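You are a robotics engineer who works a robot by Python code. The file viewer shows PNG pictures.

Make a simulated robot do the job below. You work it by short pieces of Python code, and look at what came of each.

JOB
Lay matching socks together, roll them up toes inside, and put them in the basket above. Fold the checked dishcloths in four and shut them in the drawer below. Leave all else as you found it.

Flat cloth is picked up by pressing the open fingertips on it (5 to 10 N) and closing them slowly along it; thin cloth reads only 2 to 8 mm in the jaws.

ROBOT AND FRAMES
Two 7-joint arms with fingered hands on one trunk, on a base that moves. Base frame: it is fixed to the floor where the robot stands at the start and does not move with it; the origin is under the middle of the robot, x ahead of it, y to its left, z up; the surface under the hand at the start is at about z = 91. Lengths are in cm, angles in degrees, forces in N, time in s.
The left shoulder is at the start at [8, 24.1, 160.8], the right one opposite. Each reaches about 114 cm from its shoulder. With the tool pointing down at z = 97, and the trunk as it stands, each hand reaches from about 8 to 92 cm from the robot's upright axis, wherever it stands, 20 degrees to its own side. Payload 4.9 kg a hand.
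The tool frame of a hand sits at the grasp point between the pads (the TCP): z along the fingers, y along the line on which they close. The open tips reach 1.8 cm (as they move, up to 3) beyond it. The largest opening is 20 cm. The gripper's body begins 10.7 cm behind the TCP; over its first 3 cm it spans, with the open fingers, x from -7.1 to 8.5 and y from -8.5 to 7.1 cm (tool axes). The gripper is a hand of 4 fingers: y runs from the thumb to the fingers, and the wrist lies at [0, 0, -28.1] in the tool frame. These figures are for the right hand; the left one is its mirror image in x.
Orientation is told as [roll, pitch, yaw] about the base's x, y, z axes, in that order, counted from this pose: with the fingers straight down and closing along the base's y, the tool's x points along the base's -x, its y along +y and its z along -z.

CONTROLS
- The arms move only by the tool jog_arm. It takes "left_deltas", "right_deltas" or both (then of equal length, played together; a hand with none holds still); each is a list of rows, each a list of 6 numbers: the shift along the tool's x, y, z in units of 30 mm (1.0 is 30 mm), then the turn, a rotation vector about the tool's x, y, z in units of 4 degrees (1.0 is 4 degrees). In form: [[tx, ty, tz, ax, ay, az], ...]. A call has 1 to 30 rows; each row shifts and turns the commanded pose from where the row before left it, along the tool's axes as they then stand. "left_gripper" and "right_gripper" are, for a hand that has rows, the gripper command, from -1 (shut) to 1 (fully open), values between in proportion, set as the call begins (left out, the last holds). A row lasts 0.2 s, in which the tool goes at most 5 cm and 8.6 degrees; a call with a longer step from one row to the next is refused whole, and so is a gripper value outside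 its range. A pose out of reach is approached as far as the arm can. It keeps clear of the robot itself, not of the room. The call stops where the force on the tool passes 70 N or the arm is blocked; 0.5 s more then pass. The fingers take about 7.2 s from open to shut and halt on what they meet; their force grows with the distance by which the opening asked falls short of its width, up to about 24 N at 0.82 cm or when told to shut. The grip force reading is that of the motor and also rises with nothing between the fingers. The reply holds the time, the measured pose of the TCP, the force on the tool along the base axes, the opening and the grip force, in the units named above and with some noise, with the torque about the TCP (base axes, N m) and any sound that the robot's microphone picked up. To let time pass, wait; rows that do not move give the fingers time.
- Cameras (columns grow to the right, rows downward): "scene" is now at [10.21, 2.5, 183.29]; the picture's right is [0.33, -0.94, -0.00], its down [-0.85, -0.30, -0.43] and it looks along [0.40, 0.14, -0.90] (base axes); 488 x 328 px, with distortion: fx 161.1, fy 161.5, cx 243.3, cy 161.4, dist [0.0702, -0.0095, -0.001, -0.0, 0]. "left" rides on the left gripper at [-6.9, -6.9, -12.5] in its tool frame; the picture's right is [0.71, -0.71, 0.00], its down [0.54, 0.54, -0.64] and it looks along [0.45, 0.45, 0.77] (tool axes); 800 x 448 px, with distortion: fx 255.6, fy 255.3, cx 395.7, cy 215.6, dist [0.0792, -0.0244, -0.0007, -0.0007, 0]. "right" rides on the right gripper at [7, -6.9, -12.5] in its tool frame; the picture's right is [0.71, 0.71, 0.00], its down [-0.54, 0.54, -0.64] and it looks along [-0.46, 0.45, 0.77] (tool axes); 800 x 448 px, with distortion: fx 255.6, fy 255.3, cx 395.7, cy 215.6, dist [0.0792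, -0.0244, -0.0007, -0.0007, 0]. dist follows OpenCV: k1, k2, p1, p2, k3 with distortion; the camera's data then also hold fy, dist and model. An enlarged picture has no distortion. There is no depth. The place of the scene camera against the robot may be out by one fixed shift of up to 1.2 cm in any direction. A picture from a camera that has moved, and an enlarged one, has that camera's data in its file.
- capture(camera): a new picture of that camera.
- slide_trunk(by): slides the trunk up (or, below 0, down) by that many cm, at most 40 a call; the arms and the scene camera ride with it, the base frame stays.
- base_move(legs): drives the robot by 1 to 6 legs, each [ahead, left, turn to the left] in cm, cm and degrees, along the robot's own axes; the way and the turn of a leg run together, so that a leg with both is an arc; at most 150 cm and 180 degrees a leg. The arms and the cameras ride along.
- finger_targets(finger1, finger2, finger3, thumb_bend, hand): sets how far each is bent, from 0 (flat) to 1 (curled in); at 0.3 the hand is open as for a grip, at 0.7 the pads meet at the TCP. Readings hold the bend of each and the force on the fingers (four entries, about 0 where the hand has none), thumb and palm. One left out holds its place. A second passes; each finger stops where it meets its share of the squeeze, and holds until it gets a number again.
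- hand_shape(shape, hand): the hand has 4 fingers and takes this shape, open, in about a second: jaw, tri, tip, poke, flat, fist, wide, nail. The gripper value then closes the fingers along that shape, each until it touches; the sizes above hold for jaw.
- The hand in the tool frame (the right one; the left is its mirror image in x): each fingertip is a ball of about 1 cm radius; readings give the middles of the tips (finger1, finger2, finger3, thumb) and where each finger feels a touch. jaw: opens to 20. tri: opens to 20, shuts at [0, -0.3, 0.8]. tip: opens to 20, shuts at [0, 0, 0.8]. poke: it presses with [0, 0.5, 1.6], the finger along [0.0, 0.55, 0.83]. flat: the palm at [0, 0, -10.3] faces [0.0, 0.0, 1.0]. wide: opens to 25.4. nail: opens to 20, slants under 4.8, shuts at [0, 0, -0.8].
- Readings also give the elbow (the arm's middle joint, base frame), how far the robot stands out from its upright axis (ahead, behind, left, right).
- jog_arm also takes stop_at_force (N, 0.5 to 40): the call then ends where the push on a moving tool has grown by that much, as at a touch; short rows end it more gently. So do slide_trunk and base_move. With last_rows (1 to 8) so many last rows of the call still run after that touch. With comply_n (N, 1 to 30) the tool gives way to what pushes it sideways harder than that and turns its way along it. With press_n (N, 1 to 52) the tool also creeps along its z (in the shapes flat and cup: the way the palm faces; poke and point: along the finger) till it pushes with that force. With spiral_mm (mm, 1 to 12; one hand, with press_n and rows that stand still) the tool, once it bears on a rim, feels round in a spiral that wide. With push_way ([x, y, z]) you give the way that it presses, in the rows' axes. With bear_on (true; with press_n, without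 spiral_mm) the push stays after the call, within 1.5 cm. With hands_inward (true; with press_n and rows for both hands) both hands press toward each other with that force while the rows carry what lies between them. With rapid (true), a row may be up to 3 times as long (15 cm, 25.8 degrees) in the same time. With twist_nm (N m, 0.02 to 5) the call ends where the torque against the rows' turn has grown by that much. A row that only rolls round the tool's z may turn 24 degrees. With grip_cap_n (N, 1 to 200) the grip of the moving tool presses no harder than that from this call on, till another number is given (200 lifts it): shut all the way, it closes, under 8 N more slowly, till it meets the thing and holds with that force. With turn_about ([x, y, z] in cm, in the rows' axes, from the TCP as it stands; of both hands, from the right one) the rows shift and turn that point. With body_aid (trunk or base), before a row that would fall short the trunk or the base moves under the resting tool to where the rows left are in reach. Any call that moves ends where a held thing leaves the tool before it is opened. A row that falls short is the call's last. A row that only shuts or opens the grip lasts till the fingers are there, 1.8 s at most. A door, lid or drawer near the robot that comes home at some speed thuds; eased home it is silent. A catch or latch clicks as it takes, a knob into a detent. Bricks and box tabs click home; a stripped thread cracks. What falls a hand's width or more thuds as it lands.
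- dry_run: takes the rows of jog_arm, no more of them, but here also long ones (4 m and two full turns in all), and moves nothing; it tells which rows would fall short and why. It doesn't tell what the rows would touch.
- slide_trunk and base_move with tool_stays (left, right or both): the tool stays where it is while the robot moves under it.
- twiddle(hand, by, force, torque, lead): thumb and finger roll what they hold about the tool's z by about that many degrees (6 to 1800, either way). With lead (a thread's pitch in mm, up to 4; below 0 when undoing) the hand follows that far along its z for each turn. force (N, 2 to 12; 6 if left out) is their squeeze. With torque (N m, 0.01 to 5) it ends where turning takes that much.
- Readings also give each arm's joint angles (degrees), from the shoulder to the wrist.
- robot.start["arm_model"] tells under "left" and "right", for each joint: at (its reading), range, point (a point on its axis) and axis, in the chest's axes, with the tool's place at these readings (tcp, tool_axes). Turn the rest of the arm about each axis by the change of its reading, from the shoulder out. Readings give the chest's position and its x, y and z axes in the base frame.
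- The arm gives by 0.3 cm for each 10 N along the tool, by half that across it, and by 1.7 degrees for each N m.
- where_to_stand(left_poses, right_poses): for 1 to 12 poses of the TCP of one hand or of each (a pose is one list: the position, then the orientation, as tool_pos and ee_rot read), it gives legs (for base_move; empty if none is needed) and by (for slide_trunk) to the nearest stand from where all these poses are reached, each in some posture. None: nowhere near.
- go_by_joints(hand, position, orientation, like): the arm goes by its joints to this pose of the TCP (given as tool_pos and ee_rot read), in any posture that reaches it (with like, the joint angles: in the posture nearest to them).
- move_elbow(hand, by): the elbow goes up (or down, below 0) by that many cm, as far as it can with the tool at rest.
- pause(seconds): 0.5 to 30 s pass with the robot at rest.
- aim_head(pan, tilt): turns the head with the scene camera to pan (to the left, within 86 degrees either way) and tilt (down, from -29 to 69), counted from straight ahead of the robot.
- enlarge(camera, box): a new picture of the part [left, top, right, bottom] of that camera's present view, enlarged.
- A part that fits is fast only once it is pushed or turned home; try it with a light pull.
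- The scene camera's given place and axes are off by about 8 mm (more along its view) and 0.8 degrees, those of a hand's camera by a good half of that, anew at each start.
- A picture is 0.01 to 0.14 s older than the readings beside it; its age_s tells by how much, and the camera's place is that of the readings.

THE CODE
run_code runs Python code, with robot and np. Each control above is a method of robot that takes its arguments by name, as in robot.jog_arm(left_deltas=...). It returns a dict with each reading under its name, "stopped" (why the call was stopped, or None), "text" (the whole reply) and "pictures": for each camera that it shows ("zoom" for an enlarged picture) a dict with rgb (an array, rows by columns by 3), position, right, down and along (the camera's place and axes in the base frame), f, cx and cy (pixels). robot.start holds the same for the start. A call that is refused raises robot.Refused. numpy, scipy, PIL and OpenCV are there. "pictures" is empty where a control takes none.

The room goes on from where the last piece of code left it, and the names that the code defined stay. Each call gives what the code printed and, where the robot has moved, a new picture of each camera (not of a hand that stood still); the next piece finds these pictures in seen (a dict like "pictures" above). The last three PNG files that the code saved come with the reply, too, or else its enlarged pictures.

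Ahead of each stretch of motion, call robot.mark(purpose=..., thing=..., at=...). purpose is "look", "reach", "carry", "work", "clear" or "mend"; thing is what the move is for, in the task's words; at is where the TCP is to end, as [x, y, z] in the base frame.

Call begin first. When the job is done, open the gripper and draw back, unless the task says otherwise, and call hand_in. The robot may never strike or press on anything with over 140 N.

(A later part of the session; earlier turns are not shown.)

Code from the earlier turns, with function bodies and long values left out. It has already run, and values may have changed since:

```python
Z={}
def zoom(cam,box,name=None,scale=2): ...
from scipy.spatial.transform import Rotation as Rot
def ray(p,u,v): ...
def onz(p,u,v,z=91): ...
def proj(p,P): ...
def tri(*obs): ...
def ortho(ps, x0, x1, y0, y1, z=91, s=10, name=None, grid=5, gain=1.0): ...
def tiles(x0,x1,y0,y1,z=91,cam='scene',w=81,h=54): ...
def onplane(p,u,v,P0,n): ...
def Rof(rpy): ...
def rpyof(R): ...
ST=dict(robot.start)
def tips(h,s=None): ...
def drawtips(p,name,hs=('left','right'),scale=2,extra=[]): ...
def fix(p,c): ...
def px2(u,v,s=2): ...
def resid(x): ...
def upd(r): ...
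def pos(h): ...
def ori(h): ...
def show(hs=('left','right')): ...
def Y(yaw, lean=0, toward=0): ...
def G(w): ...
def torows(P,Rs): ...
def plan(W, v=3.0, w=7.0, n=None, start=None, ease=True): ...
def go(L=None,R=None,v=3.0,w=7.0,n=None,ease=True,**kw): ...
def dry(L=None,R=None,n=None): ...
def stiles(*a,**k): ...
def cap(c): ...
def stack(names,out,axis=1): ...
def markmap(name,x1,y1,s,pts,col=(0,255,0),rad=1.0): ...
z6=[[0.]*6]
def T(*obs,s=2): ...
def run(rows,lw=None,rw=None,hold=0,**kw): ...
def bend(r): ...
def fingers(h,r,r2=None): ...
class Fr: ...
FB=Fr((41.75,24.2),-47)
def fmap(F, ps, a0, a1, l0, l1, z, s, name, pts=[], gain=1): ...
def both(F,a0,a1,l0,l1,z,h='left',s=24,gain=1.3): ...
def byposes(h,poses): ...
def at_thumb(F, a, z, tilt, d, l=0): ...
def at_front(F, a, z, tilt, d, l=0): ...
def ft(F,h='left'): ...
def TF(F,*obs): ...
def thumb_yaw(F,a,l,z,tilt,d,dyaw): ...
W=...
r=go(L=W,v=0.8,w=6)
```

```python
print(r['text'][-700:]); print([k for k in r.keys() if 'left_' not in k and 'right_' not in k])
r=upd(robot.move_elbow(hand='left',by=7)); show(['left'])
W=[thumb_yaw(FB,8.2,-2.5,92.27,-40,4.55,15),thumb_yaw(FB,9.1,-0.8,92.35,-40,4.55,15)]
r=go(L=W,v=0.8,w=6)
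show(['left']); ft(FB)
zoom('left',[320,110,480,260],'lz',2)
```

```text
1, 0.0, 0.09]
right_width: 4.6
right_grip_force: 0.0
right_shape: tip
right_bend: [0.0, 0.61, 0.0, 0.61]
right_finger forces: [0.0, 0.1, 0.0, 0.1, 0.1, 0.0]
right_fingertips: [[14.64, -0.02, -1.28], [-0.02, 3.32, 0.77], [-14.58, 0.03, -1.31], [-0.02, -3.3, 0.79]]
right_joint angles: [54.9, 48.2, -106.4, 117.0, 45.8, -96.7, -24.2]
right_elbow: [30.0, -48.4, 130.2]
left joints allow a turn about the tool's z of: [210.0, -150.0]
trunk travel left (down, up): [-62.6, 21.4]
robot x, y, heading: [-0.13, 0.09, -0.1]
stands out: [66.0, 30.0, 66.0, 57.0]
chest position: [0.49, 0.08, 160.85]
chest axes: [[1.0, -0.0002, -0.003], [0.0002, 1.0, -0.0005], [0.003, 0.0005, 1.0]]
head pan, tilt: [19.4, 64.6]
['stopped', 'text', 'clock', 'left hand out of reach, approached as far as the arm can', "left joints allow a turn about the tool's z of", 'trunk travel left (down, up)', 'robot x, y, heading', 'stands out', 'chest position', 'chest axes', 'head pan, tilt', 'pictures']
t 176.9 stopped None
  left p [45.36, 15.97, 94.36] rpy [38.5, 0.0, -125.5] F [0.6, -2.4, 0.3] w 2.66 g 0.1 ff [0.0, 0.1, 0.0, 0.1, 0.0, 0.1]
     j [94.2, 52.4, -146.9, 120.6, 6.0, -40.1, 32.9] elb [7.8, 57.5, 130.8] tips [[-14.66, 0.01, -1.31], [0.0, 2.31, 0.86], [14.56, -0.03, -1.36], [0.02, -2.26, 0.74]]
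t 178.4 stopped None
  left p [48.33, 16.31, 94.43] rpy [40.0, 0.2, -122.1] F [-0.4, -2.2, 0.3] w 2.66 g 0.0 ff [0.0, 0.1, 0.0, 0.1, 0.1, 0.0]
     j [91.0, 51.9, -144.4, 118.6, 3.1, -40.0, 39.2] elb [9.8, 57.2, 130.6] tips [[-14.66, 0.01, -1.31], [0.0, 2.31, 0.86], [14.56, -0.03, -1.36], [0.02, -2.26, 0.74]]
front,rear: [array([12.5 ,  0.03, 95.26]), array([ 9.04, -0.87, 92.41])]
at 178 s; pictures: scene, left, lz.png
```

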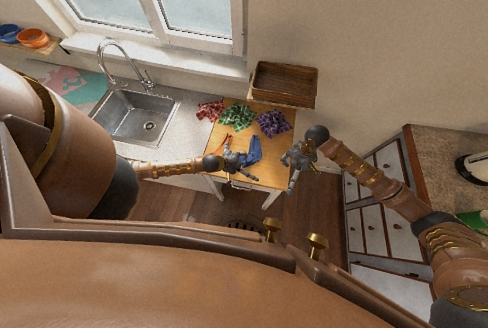

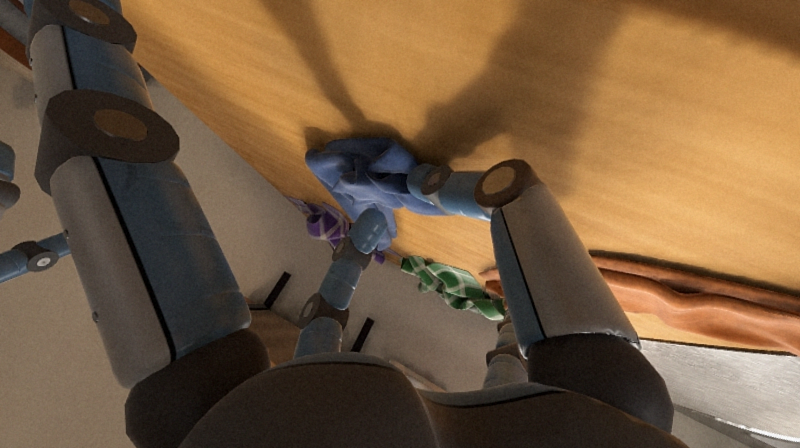

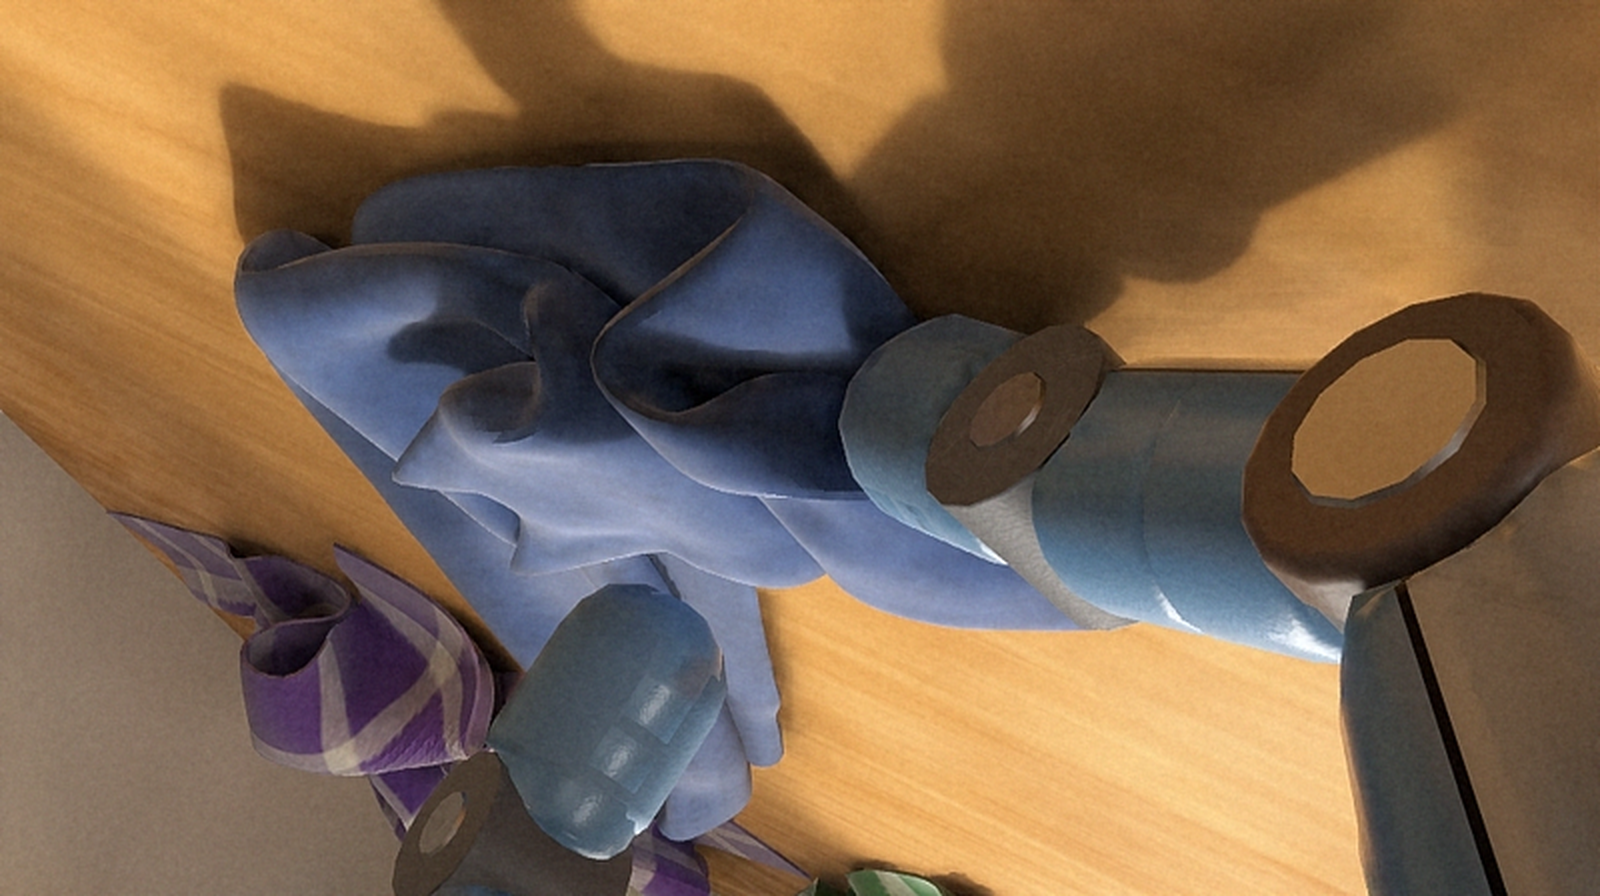

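```python
def run(rows,lw=None,rw=None,hold=0,**kw):
    rows={h:list(r)+[[0.]*6]*hold for h,r in rows.items()}
    N=len(next(iter(rows.values()))); k=int(np.ceil(N/30)); cuts=np.linspace(0,N,k+1).round().astype(int)
    for i in range(k):
        a={h+'_deltas':r[cuts[i]:cuts[i+1]] for h,r in rows.items()}
        if i==0:
            if lw is not None: a['left_gripper']=G(lw)
            if rw is not None: a['right_gripper']=G(rw)
        r=robot.jog_arm(**a,**kw); upd(r)
        odd=[(k_,r[k_]) for k_ in r if 'reach' in k_ or 'short' in k_ or 'sound' in k_]
        if odd: print('NOTE:',odd)
        r['bad']=bool(r['stopped'] or any('reach' in o[0] for o in odd))
        if r['bad']: print('STOPPED:',r['stopped']); break
    return r
robot.mark(purpose='mend',thing='blue socks',at=[47,19,98])
r=go(L=[thumb_yaw(FB,7.6,-1.2,93.6,-34,4.55,12),thumb_yaw(FB,6.0,0,97.5,-15,4.55,3)],v=1.4,w=6)
show(['left']); ft(FB)
zoom('left',[300,90,500,260],'lz',2)
both(FB,-2,28,-8,12,92.3,s=22)
# arm model
AM=robot.start['arm_model']
def chest(): return np.array(ST['chest position']),np.array(ST['chest axes']).T
def fk(h,q):
    m=AM[h]; Rm=np.eye(3); t=np.zeros(3); pts=[];axs=[]
    for i in range(7):
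        p=Rm@np.array(m['point'][i])+t; a=Rm@np.array(m['axis'][i]); a/=np.linalg.norm(a); pts.append(p);axs.append(a)
        Q=Rot.from_rotvec(a*np.radians(q[i]-m['at'][i])).as_matrix(); Rm=Q@Rm; t=Q@(t-p)+p
    return Rm@np.array(m['tcp'])+t, Rm@np.array(m['tool_axes']).T, np.array(pts), np.array(axs)
c0,CA=chest(); p_,R_,pts,_=fk('left',ST['left_joint angles']); print(c0+CA@p_, rpyof(CA@R_), c0+CA@pts[3])
```

```text
t 180.1 stopped None
  left p [47.31, 18.52, 98.82] rpy [15.0, -0.1, -133.6] F [-0.7, -1.1, 0.9] w 2.66 g 0.0 ff [0.0, 0.0, 0.1, 0.0, 0.0, 0.1]
     j [66.3, 66.7, -130.8, 123.2, 38.1, -60.4, 32.0] elb [26.9, 59.5, 140.6] tips [[-14.66, 0.01, -1.31], [0.0, 2.31, 0.86], [14.56, -0.03, -1.36], [0.02, -2.26, 0.74]]
front,rear: [array([10.4 ,  0.34, 98.59]), array([ 5.96,  0.09, 97.52])]
[46.99 18.4  99.  ] [  15.08    0.1  -133.63] [ 27.06  59.41 140.64]
at 180 s; pictures: scene, left, lz.png, o.png
```

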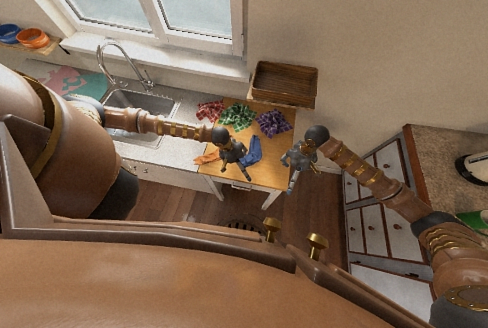

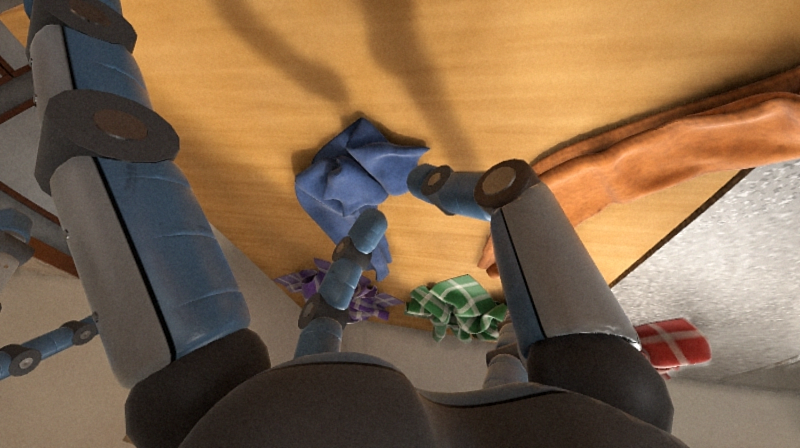

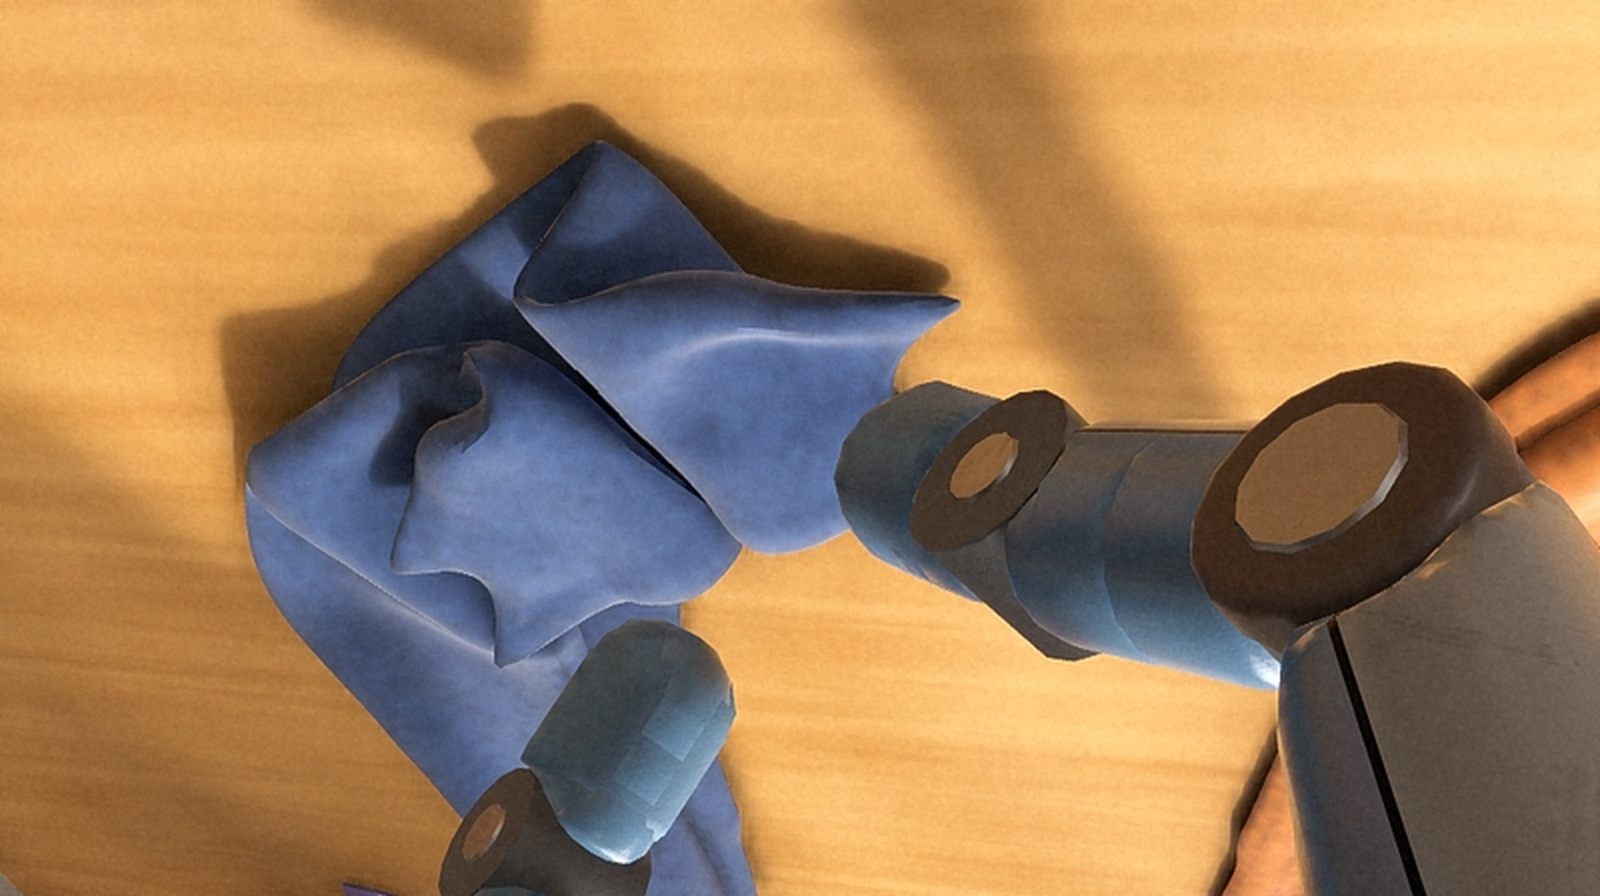

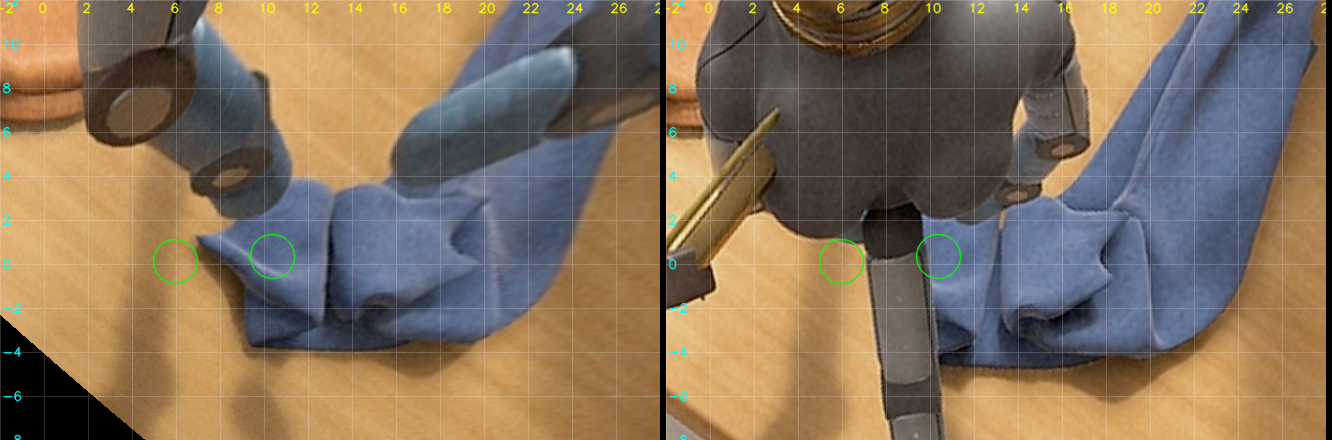

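```python
def sh(W,d): return [(p+np.array(d),R) for p,R in W]
F1=Fr((36.7,21),-25); F2=Fr((50,15),20)
W=[at_front(F1,0,92.3,0,5.6),at_front(F1,0,92.3,-45,5.6),F1.tip(2,94.5,0),F1.tip(3,94.5,52),F1.tip(3,97,0),F2.tip(0,94,-35),F2.tip(5,95,0),F2.tip(8,95,50)]
def dry(L=None,R=None,quiet=False):
    W={}
    if L: W['left']=L
    if R: W['right']=R
    rows=plan(W,ease=False); out={}
    for h,(P,Rs) in plan.poses.items():
        idx=np.unique(np.linspace(0,len(P)-1,min(len(P),31)).round().astype(int))
        out[h+'_deltas']=torows(P[idx],Rs[idx])
    r=robot.dry_run(**out)
    print('\n'.join(l for l in r['text'].split('\n') if 'fingertips' not in l)); return 'every row is in reach' in r['text']
for d in [(12,0,5),(16,0,10),(20,0,12)]:
    print(d); dry(L=sh(W,d))
```

```text
(12, 0, 5)
left hand would fall short: row 6, 30 (row 6: joint 3 at its end (1 is at the shoulder); short by 0.1 cm and 5.0 degrees; the last pose is in reach with the trunk moved by -15.0 cm; with body_aid the robot looks for a place from which the rows are in reach)
(16, 0, 10)
left hand would fall short: row 30 (row 30: the arm is stretched; short by 0.9 cm and 15.0 degrees; no clear posture reaches the last pose from here; it does with the base 10.0 cm ahead and 0.0 to the left and the trunk moved by -15.0; it does with the tool turned by [10.0, -28.0, 0.0] degrees about the base axes; with body_aid the robot looks for a place from which the rows are in reach)
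(20, 0, 12)
left hand would fall short: row 29, 30 (row 29: the arm is stretched; short by 0.6 cm and 7.0 degrees; no clear posture reaches the last pose from here; it does with the base 10.0 cm ahead and 0.0 to the left and the trunk moved by -30.0; with body_aid the robot looks for a place from which the rows are in reach)
at 180 s; pictures: scene
```

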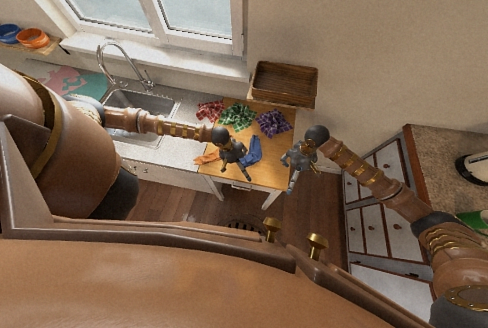

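```python
robot.mark(purpose='reach',thing='blue socks',at=list(pos('left')))
r=upd(robot.base_move(legs=[[-15,0,0]],tool_stays='both')); print(r['stopped'])
r=upd(robot.slide_trunk(by=-10,tool_stays='both')); print(r['stopped'])
show(); print(ST['robot x, y, heading'],ST['chest position'])
both(FB,-14,28,-12,12,91.2,s=18)
```

```text
None
None
t 185.7 stopped None
  left p [47.64, 18.55, 98.92] rpy [15.0, 0.0, -133.6] F [-0.6, -1.0, 1.0] w 2.66 g 0.0 ff [0.0, 0.0, 0.0, 0.1, 0.0, 0.1]
     j [55.3, 75.8, -113.2, 113.1, 61.0, -61.2, 22.4] elb [20.9, 57.2, 138.4] tips [[-14.66, 0.01, -1.31], [0.0, 2.31, 0.86], [14.56, -0.03, -1.36], [0.02, -2.26, 0.74]]
  right p [50.34, -11.94, 103.94] rpy [-0.2, -0.1, 0.0] F [0.4, -1.3, 1.2] w 4.6 g 0.1 ff [0.1, 0.0, 0.0, 0.1, 0.0, 0.1]
     j [39.5, 57.5, -85.6, 102.0, 58.3, -100.0, -31.6] elb [25.2, -45.0, 127.2] tips [[14.64, -0.02, -1.28], [-0.02, 3.32, 0.77], [-14.58, 0.03, -1.31], [-0.02, -3.3, 0.79]]
[-14.94, 0.05, -0.0] [-13.99, 0.1, 150.94]
at 186 s; pictures: scene, right, left, o.png
```

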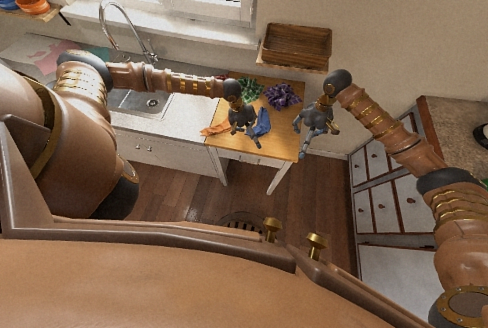

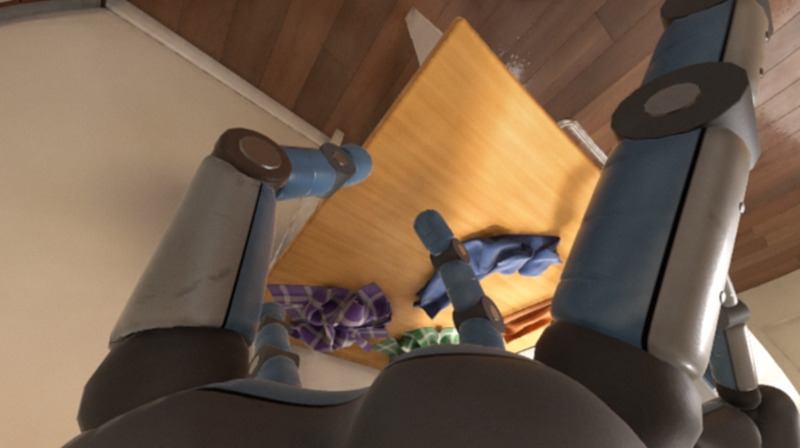

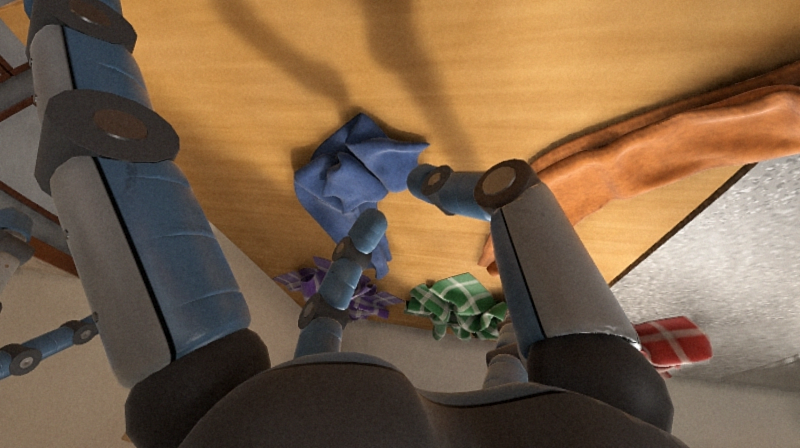

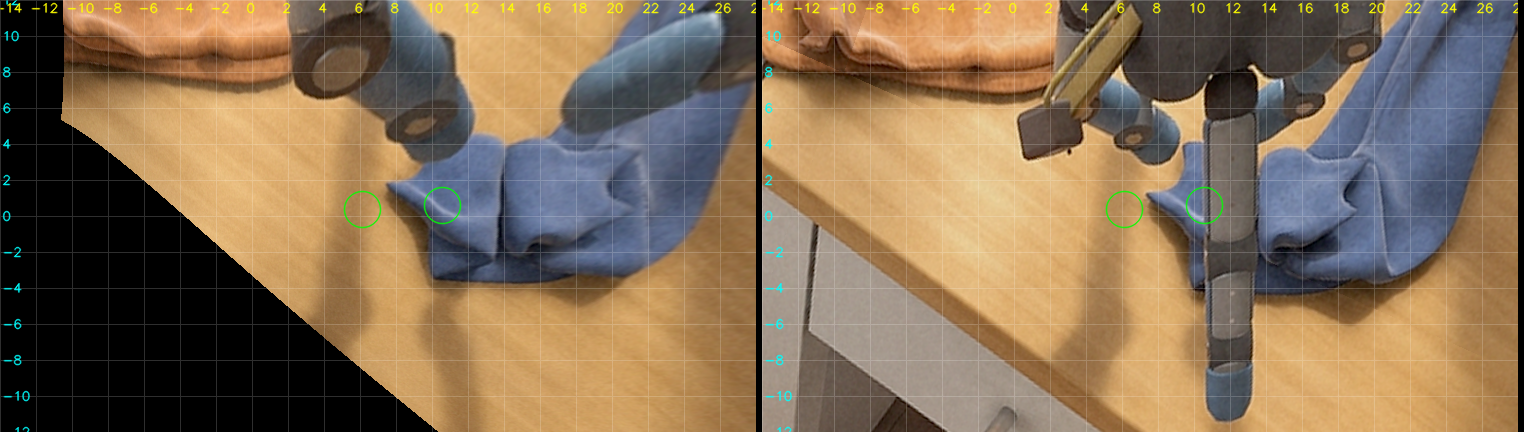

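```python
def fpose(x,y,z,ang,tilt,d): return at_front(Fr((x,y),ang),0,z,tilt,d)
robot.mark(purpose='work',thing='blue socks',at=[36,22,93])
r=go(L=[fpose(50.1,16.55,96,-47,6,5.6),fpose(50.1,16.55,92.75,-47,8,5.6)],lw=3.7,v=1.2)
r=go(L=[fpose(47.3,18.8,92.45,-42,8,5.6),fpose(44.5,20.0,92.25,-35,8,5.6)],v=0.9)
show(['left']); ft(FB)
zoom('left',[300,90,500,300],'lz',2)
zoom('scene',[205,105,275,150],'sz',2)
```

```text
t 190.3 stopped None
  left p [42.47, 21.52, 93.72] rpy [-8.0, -0.2, -124.7] F [2.5, -1.0, 8.1] w 3.61 g 0.1 ff [0.0, 0.0, 0.0, 0.0, 0.0, 0.0]
     j [45.7, 76.0, -116.7, 103.8, 72.8, -75.2, 29.5] elb [26.0, 52.2, 138.3] tips [[-14.66, 0.01, -1.31], [-0.01, 2.78, 0.73], [14.56, -0.03, -1.36], [0.02, -2.72, 0.85]]
front,rear: [array([ 5.04, -0.75, 92.61]), array([-0.3 , -1.88, 93.26])]
at 190 s; pictures: scene, left, lz.png, sz.png
```

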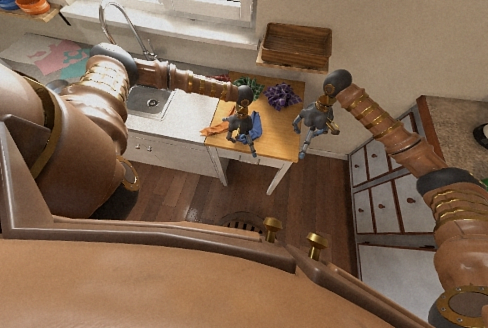

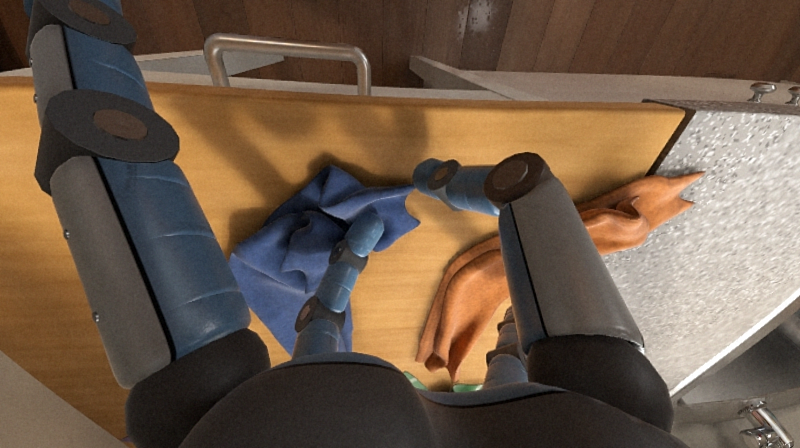

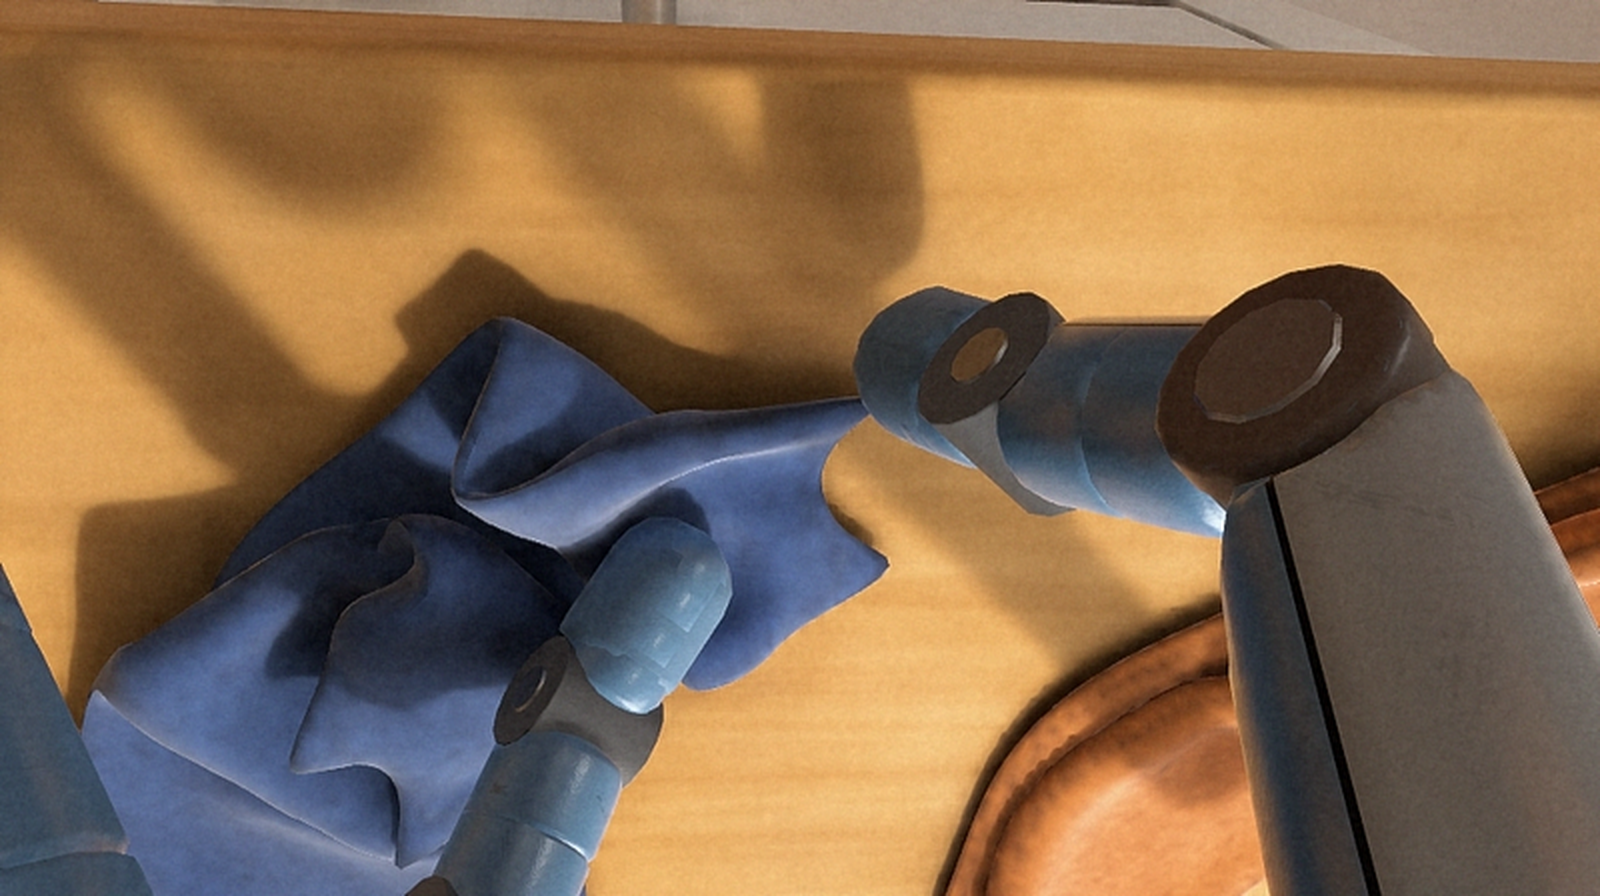

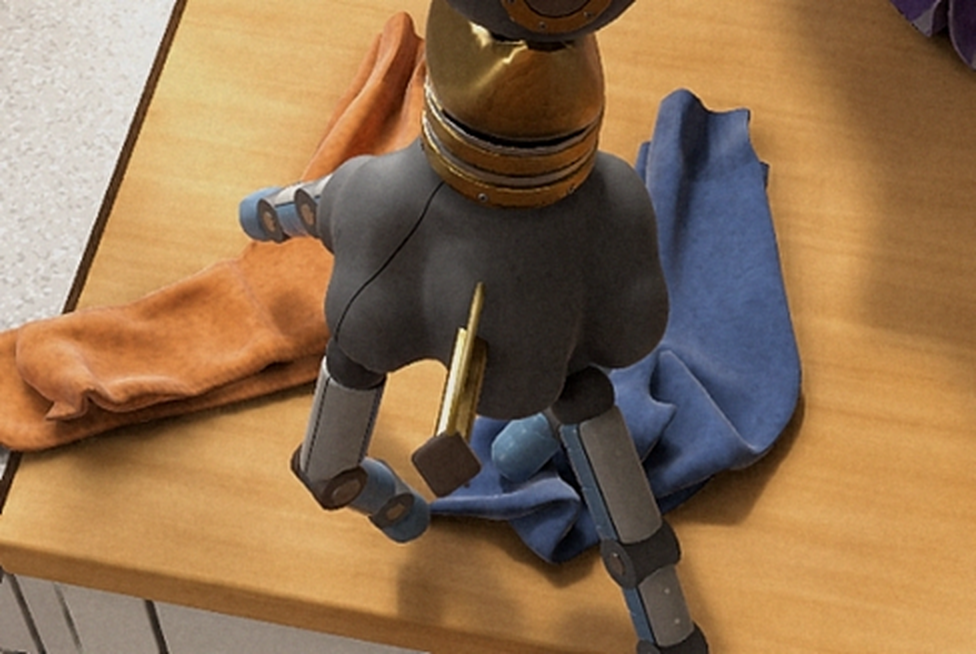

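```python
F3=Fr((44.45,20.05),-33)
robot.mark(purpose='work',thing='blue socks',at=list(F3.tip(-0.5,92.6)[0]))
r=go(L=[F3.tip(-2.2,96.0,4),F3.tip(1.6,96.0,0),F3.tip(1.9,92.75,0,.1)],v=1.5)
r=run({'left':z6*3},press_n=6)
show(['left']); ft(F3)
r=go(L=[(pos('left')-F3.u*2.7,F3.R(-1.5))],lw=9.1,n=10,ease=False,hold=1,press_n=5)
show(['left']); ft(F3)
zoom('left',[260,60,520,300],'lz',2)
both(F3,-14,18,-10,10,91.4,s=22)
```

```text
t 193.3 stopped None
  left p [46.0, 19.08, 93.42] rpy [-0.1, 0.1, -123.3] F [-1.4, 0.0, 6.1] w 3.7 g 0.0 ff [0.0, 0.0, 0.0, 0.0, 0.0, 0.0]
     j [45.7, 74.8, -115.4, 103.2, 67.9, -70.0, 31.8] elb [25.8, 52.0, 137.4] tips [[-14.66, 0.01, -1.31], [0.03, 2.72, 0.8], [14.56, -0.03, -1.36], [0.02, -2.72, 0.85]]
front,rear: [array([ 4.55,  0.05, 92.62]), array([-0.89,  0.07, 92.57])]
t 196.0 stopped None
  left p [43.72, 20.5, 93.25] rpy [1.7, 0.0, -123.0] F [-0.4, -0.9, 4.3] w 9.04 g 0.0 ff [0.0, 0.1, 0.0, 0.0, 0.1, 0.1]
     j [50.1, 74.6, -117.2, 108.1, 64.3, -68.9, 33.5] elb [23.5, 54.4, 137.1] tips [[-14.66, 0.01, -1.31], [-0.01, 5.31, 0.71], [14.56, -0.03, -1.36], [0.02, -5.53, 0.87]]
front,rear: [array([ 4.47, -0.03, 92.7 ]), array([-6.36, -0.  , 92.22])]
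at 196 s; pictures: scene, left, lz.png, o.png
```

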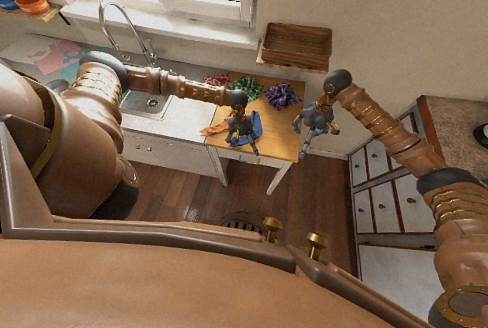

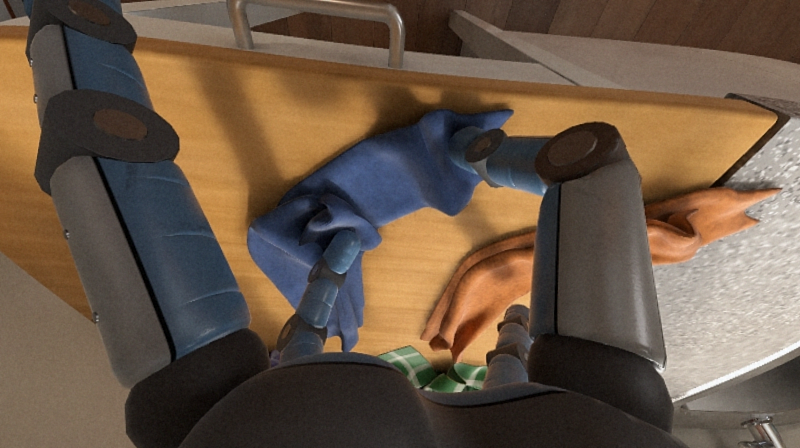

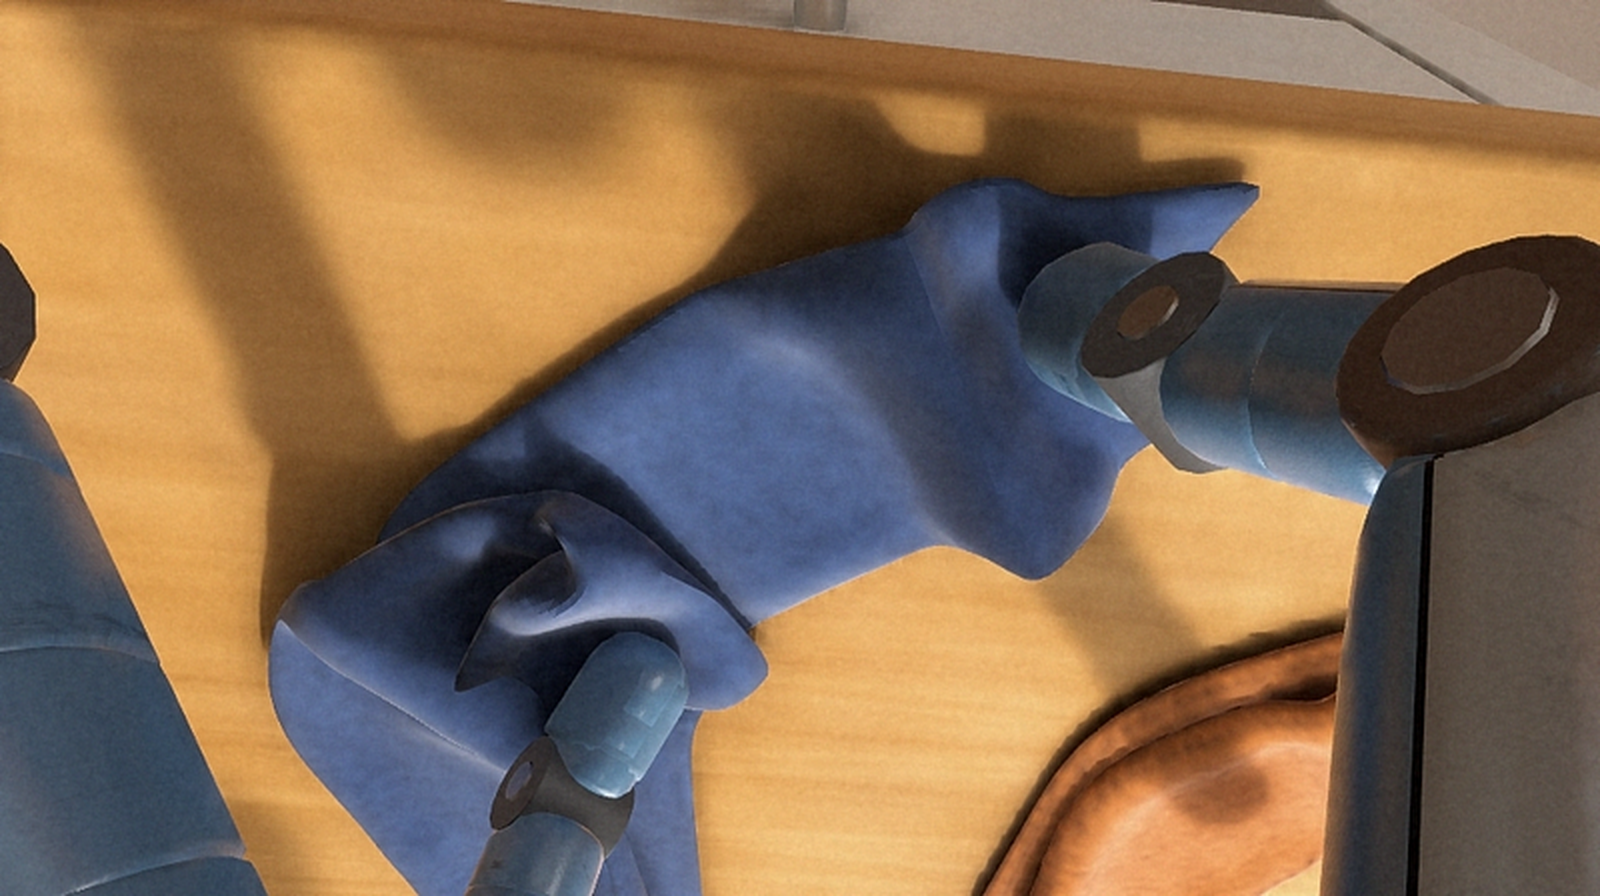

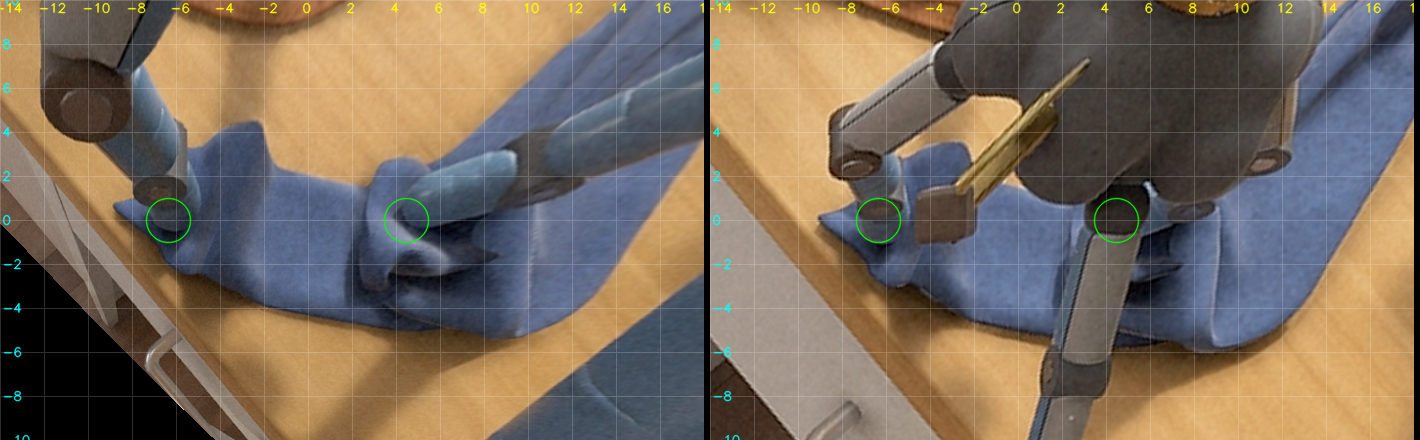

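```python
robot.mark(purpose='work',thing='blue socks',at=[34.5,23,91.5])
r=go(L=[at_front(F3,4.0,96.0,2,10.0),fpose(42.5,21.7,96,-25,6,7.5),fpose(41.4,22.4,94.2,-22,6,6.5),fpose(41.4,22.4,92.3,-22,6,6.5)],lw=4.6,v=1.3)
r=go(L=[fpose(37.2,22.4,92.15,-10,6,6.5)],v=0.9)
show(['left']); print(tips('left'))
zoom('left',[260,60,520,300],'lz',2)
FE=Fr((36.55,22.4),7)
both(FE,-10,18,-12,14,91.4,s=22)
```

```text
t 200.8 stopped None
  left p [34.18, 22.92, 93.37] rpy [-5.7, -0.1, -100.1] F [1.3, -0.9, 7.0] w 4.56 g 0.0 ff [0.0, 0.1, 0.0, 0.0, 0.0, 0.0]
     j [57.0, 72.8, -120.0, 116.9, 64.7, -75.9, 57.8] elb [19.3, 57.5, 135.6] tips [[-14.66, 0.01, -1.31], [0.0, 3.13, 0.72], [14.56, -0.03, -1.36], [0.02, -3.3, 0.87]]
[[31.75  8.46 94.7 ]
 [37.18 22.38 92.34]
 [36.84 37.24 94.7 ]
 [30.87 23.53 92.83]]
at 201 s; pictures: scene, left, lz.png, o.png
```

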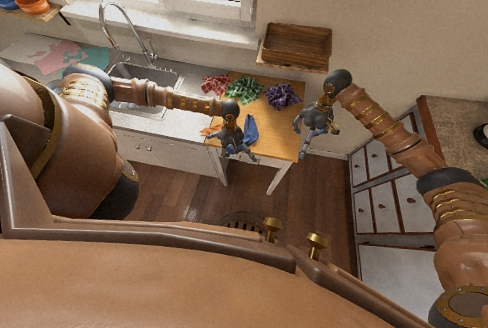

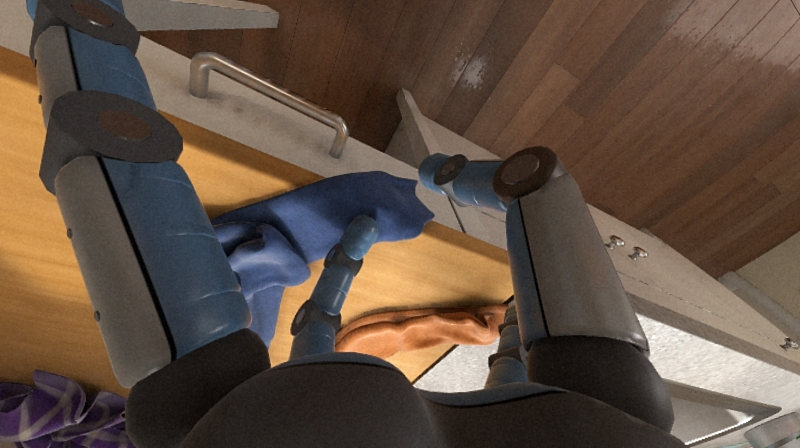

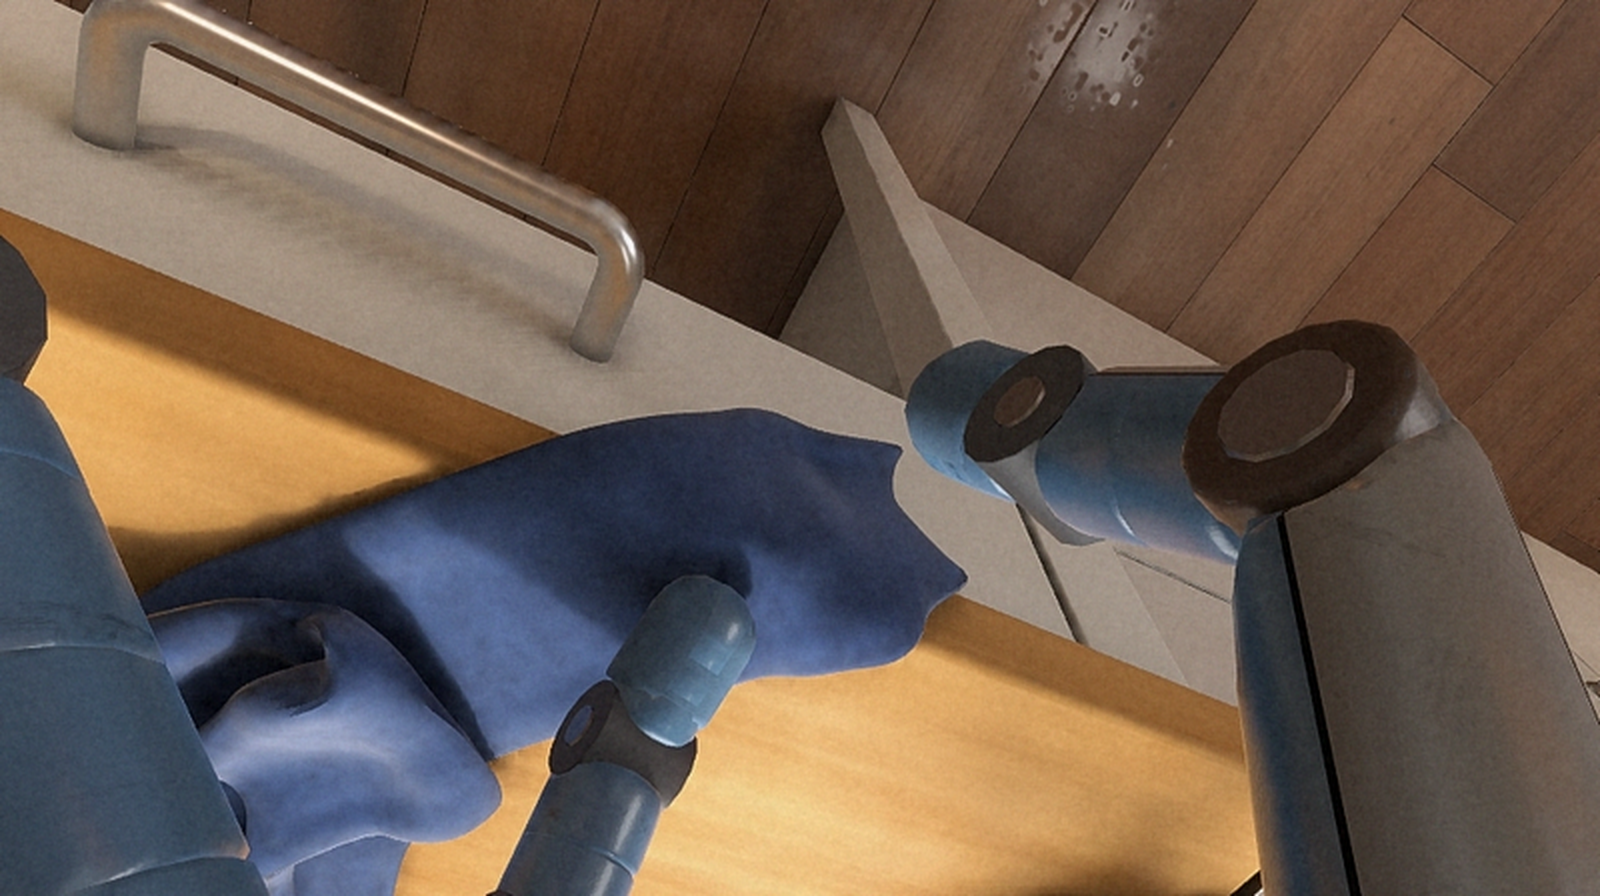

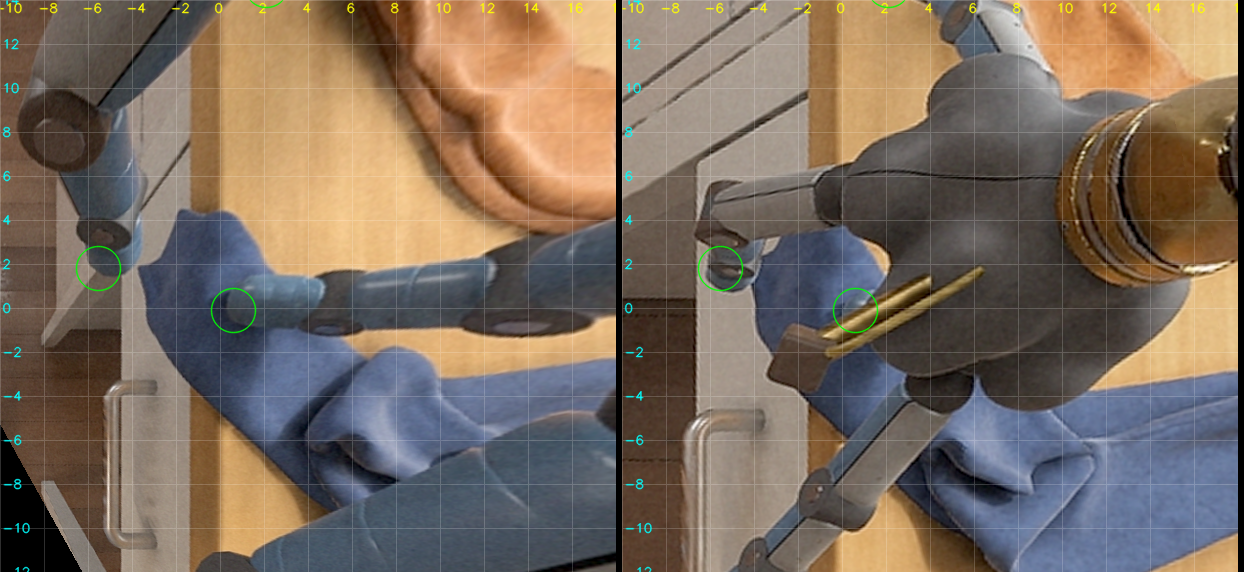

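```python
def tpose(F,a,l,z,ang,tilt,d,roll=0):
    # thumb tip at (a,l,z) of frame F; hand heading ang; roll>0 raises the spare finger on the left of the heading
    P=F.O+F.u*a+F.v*l+[0,0,z]; H=Fr((0,0),ang); R=Rot.from_rotvec(H.u*np.radians(roll)).as_matrix()@H.R(tilt)
    return (P-R@np.array([0,-d/2,0.8]),R)
W=[tpose(FE,-5.7,2.0,93.0,-12,-5,6.4,1),tpose(FE,-5.6,2.4,90.3,-15,-28,6.4,4),tpose(FE,-4.0,1.9,88.2,-15,-45,6.4,6),tpose(FE,-2.7,1.5,88.1,-15,-46,6.4,6)]
if dry(L=W):
    robot.mark(purpose='reach',thing='blue socks',at=list(W[-1][0]))
    r=go(L=W,v=1.2,w=6)
    print([FE.of(t) for t in tips('left')])
    zoom('left',[300,90,500,280],'lz0',1)
    if not r['bad']:
        poses=[tpose(FE,-2.7+1.5*k,1.5-.4*k,88.1+3.8*k,-15,-46+4*k,6.4-3.6*k,6-3*k) for k in np.linspace(0,1,8)[1:]]
        r=run(byposes('left',poses),lw=0.9)
        show(['left']); print([FE.of(t) for t in tips('left')])
        zoom('left',[320,110,480,260],'lz',2)
```

```text
every row is in reach
NOTE: [('left hand out of reach, approached as far as the arm can', 'row 11 (row 11: joint 3 at its end (1 is at the shoulder); short by 0.4 cm and 2.0 degrees)')]
STOPPED: None
[array([ -9.07, -12.23,  90.39]), array([-0.1 , -0.37, 92.48]), array([ 1.8 , 14.72, 93.4 ]), array([-4.32,  2.02, 88.07])]
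at 204 s; pictures: scene, left, lz0.png
```

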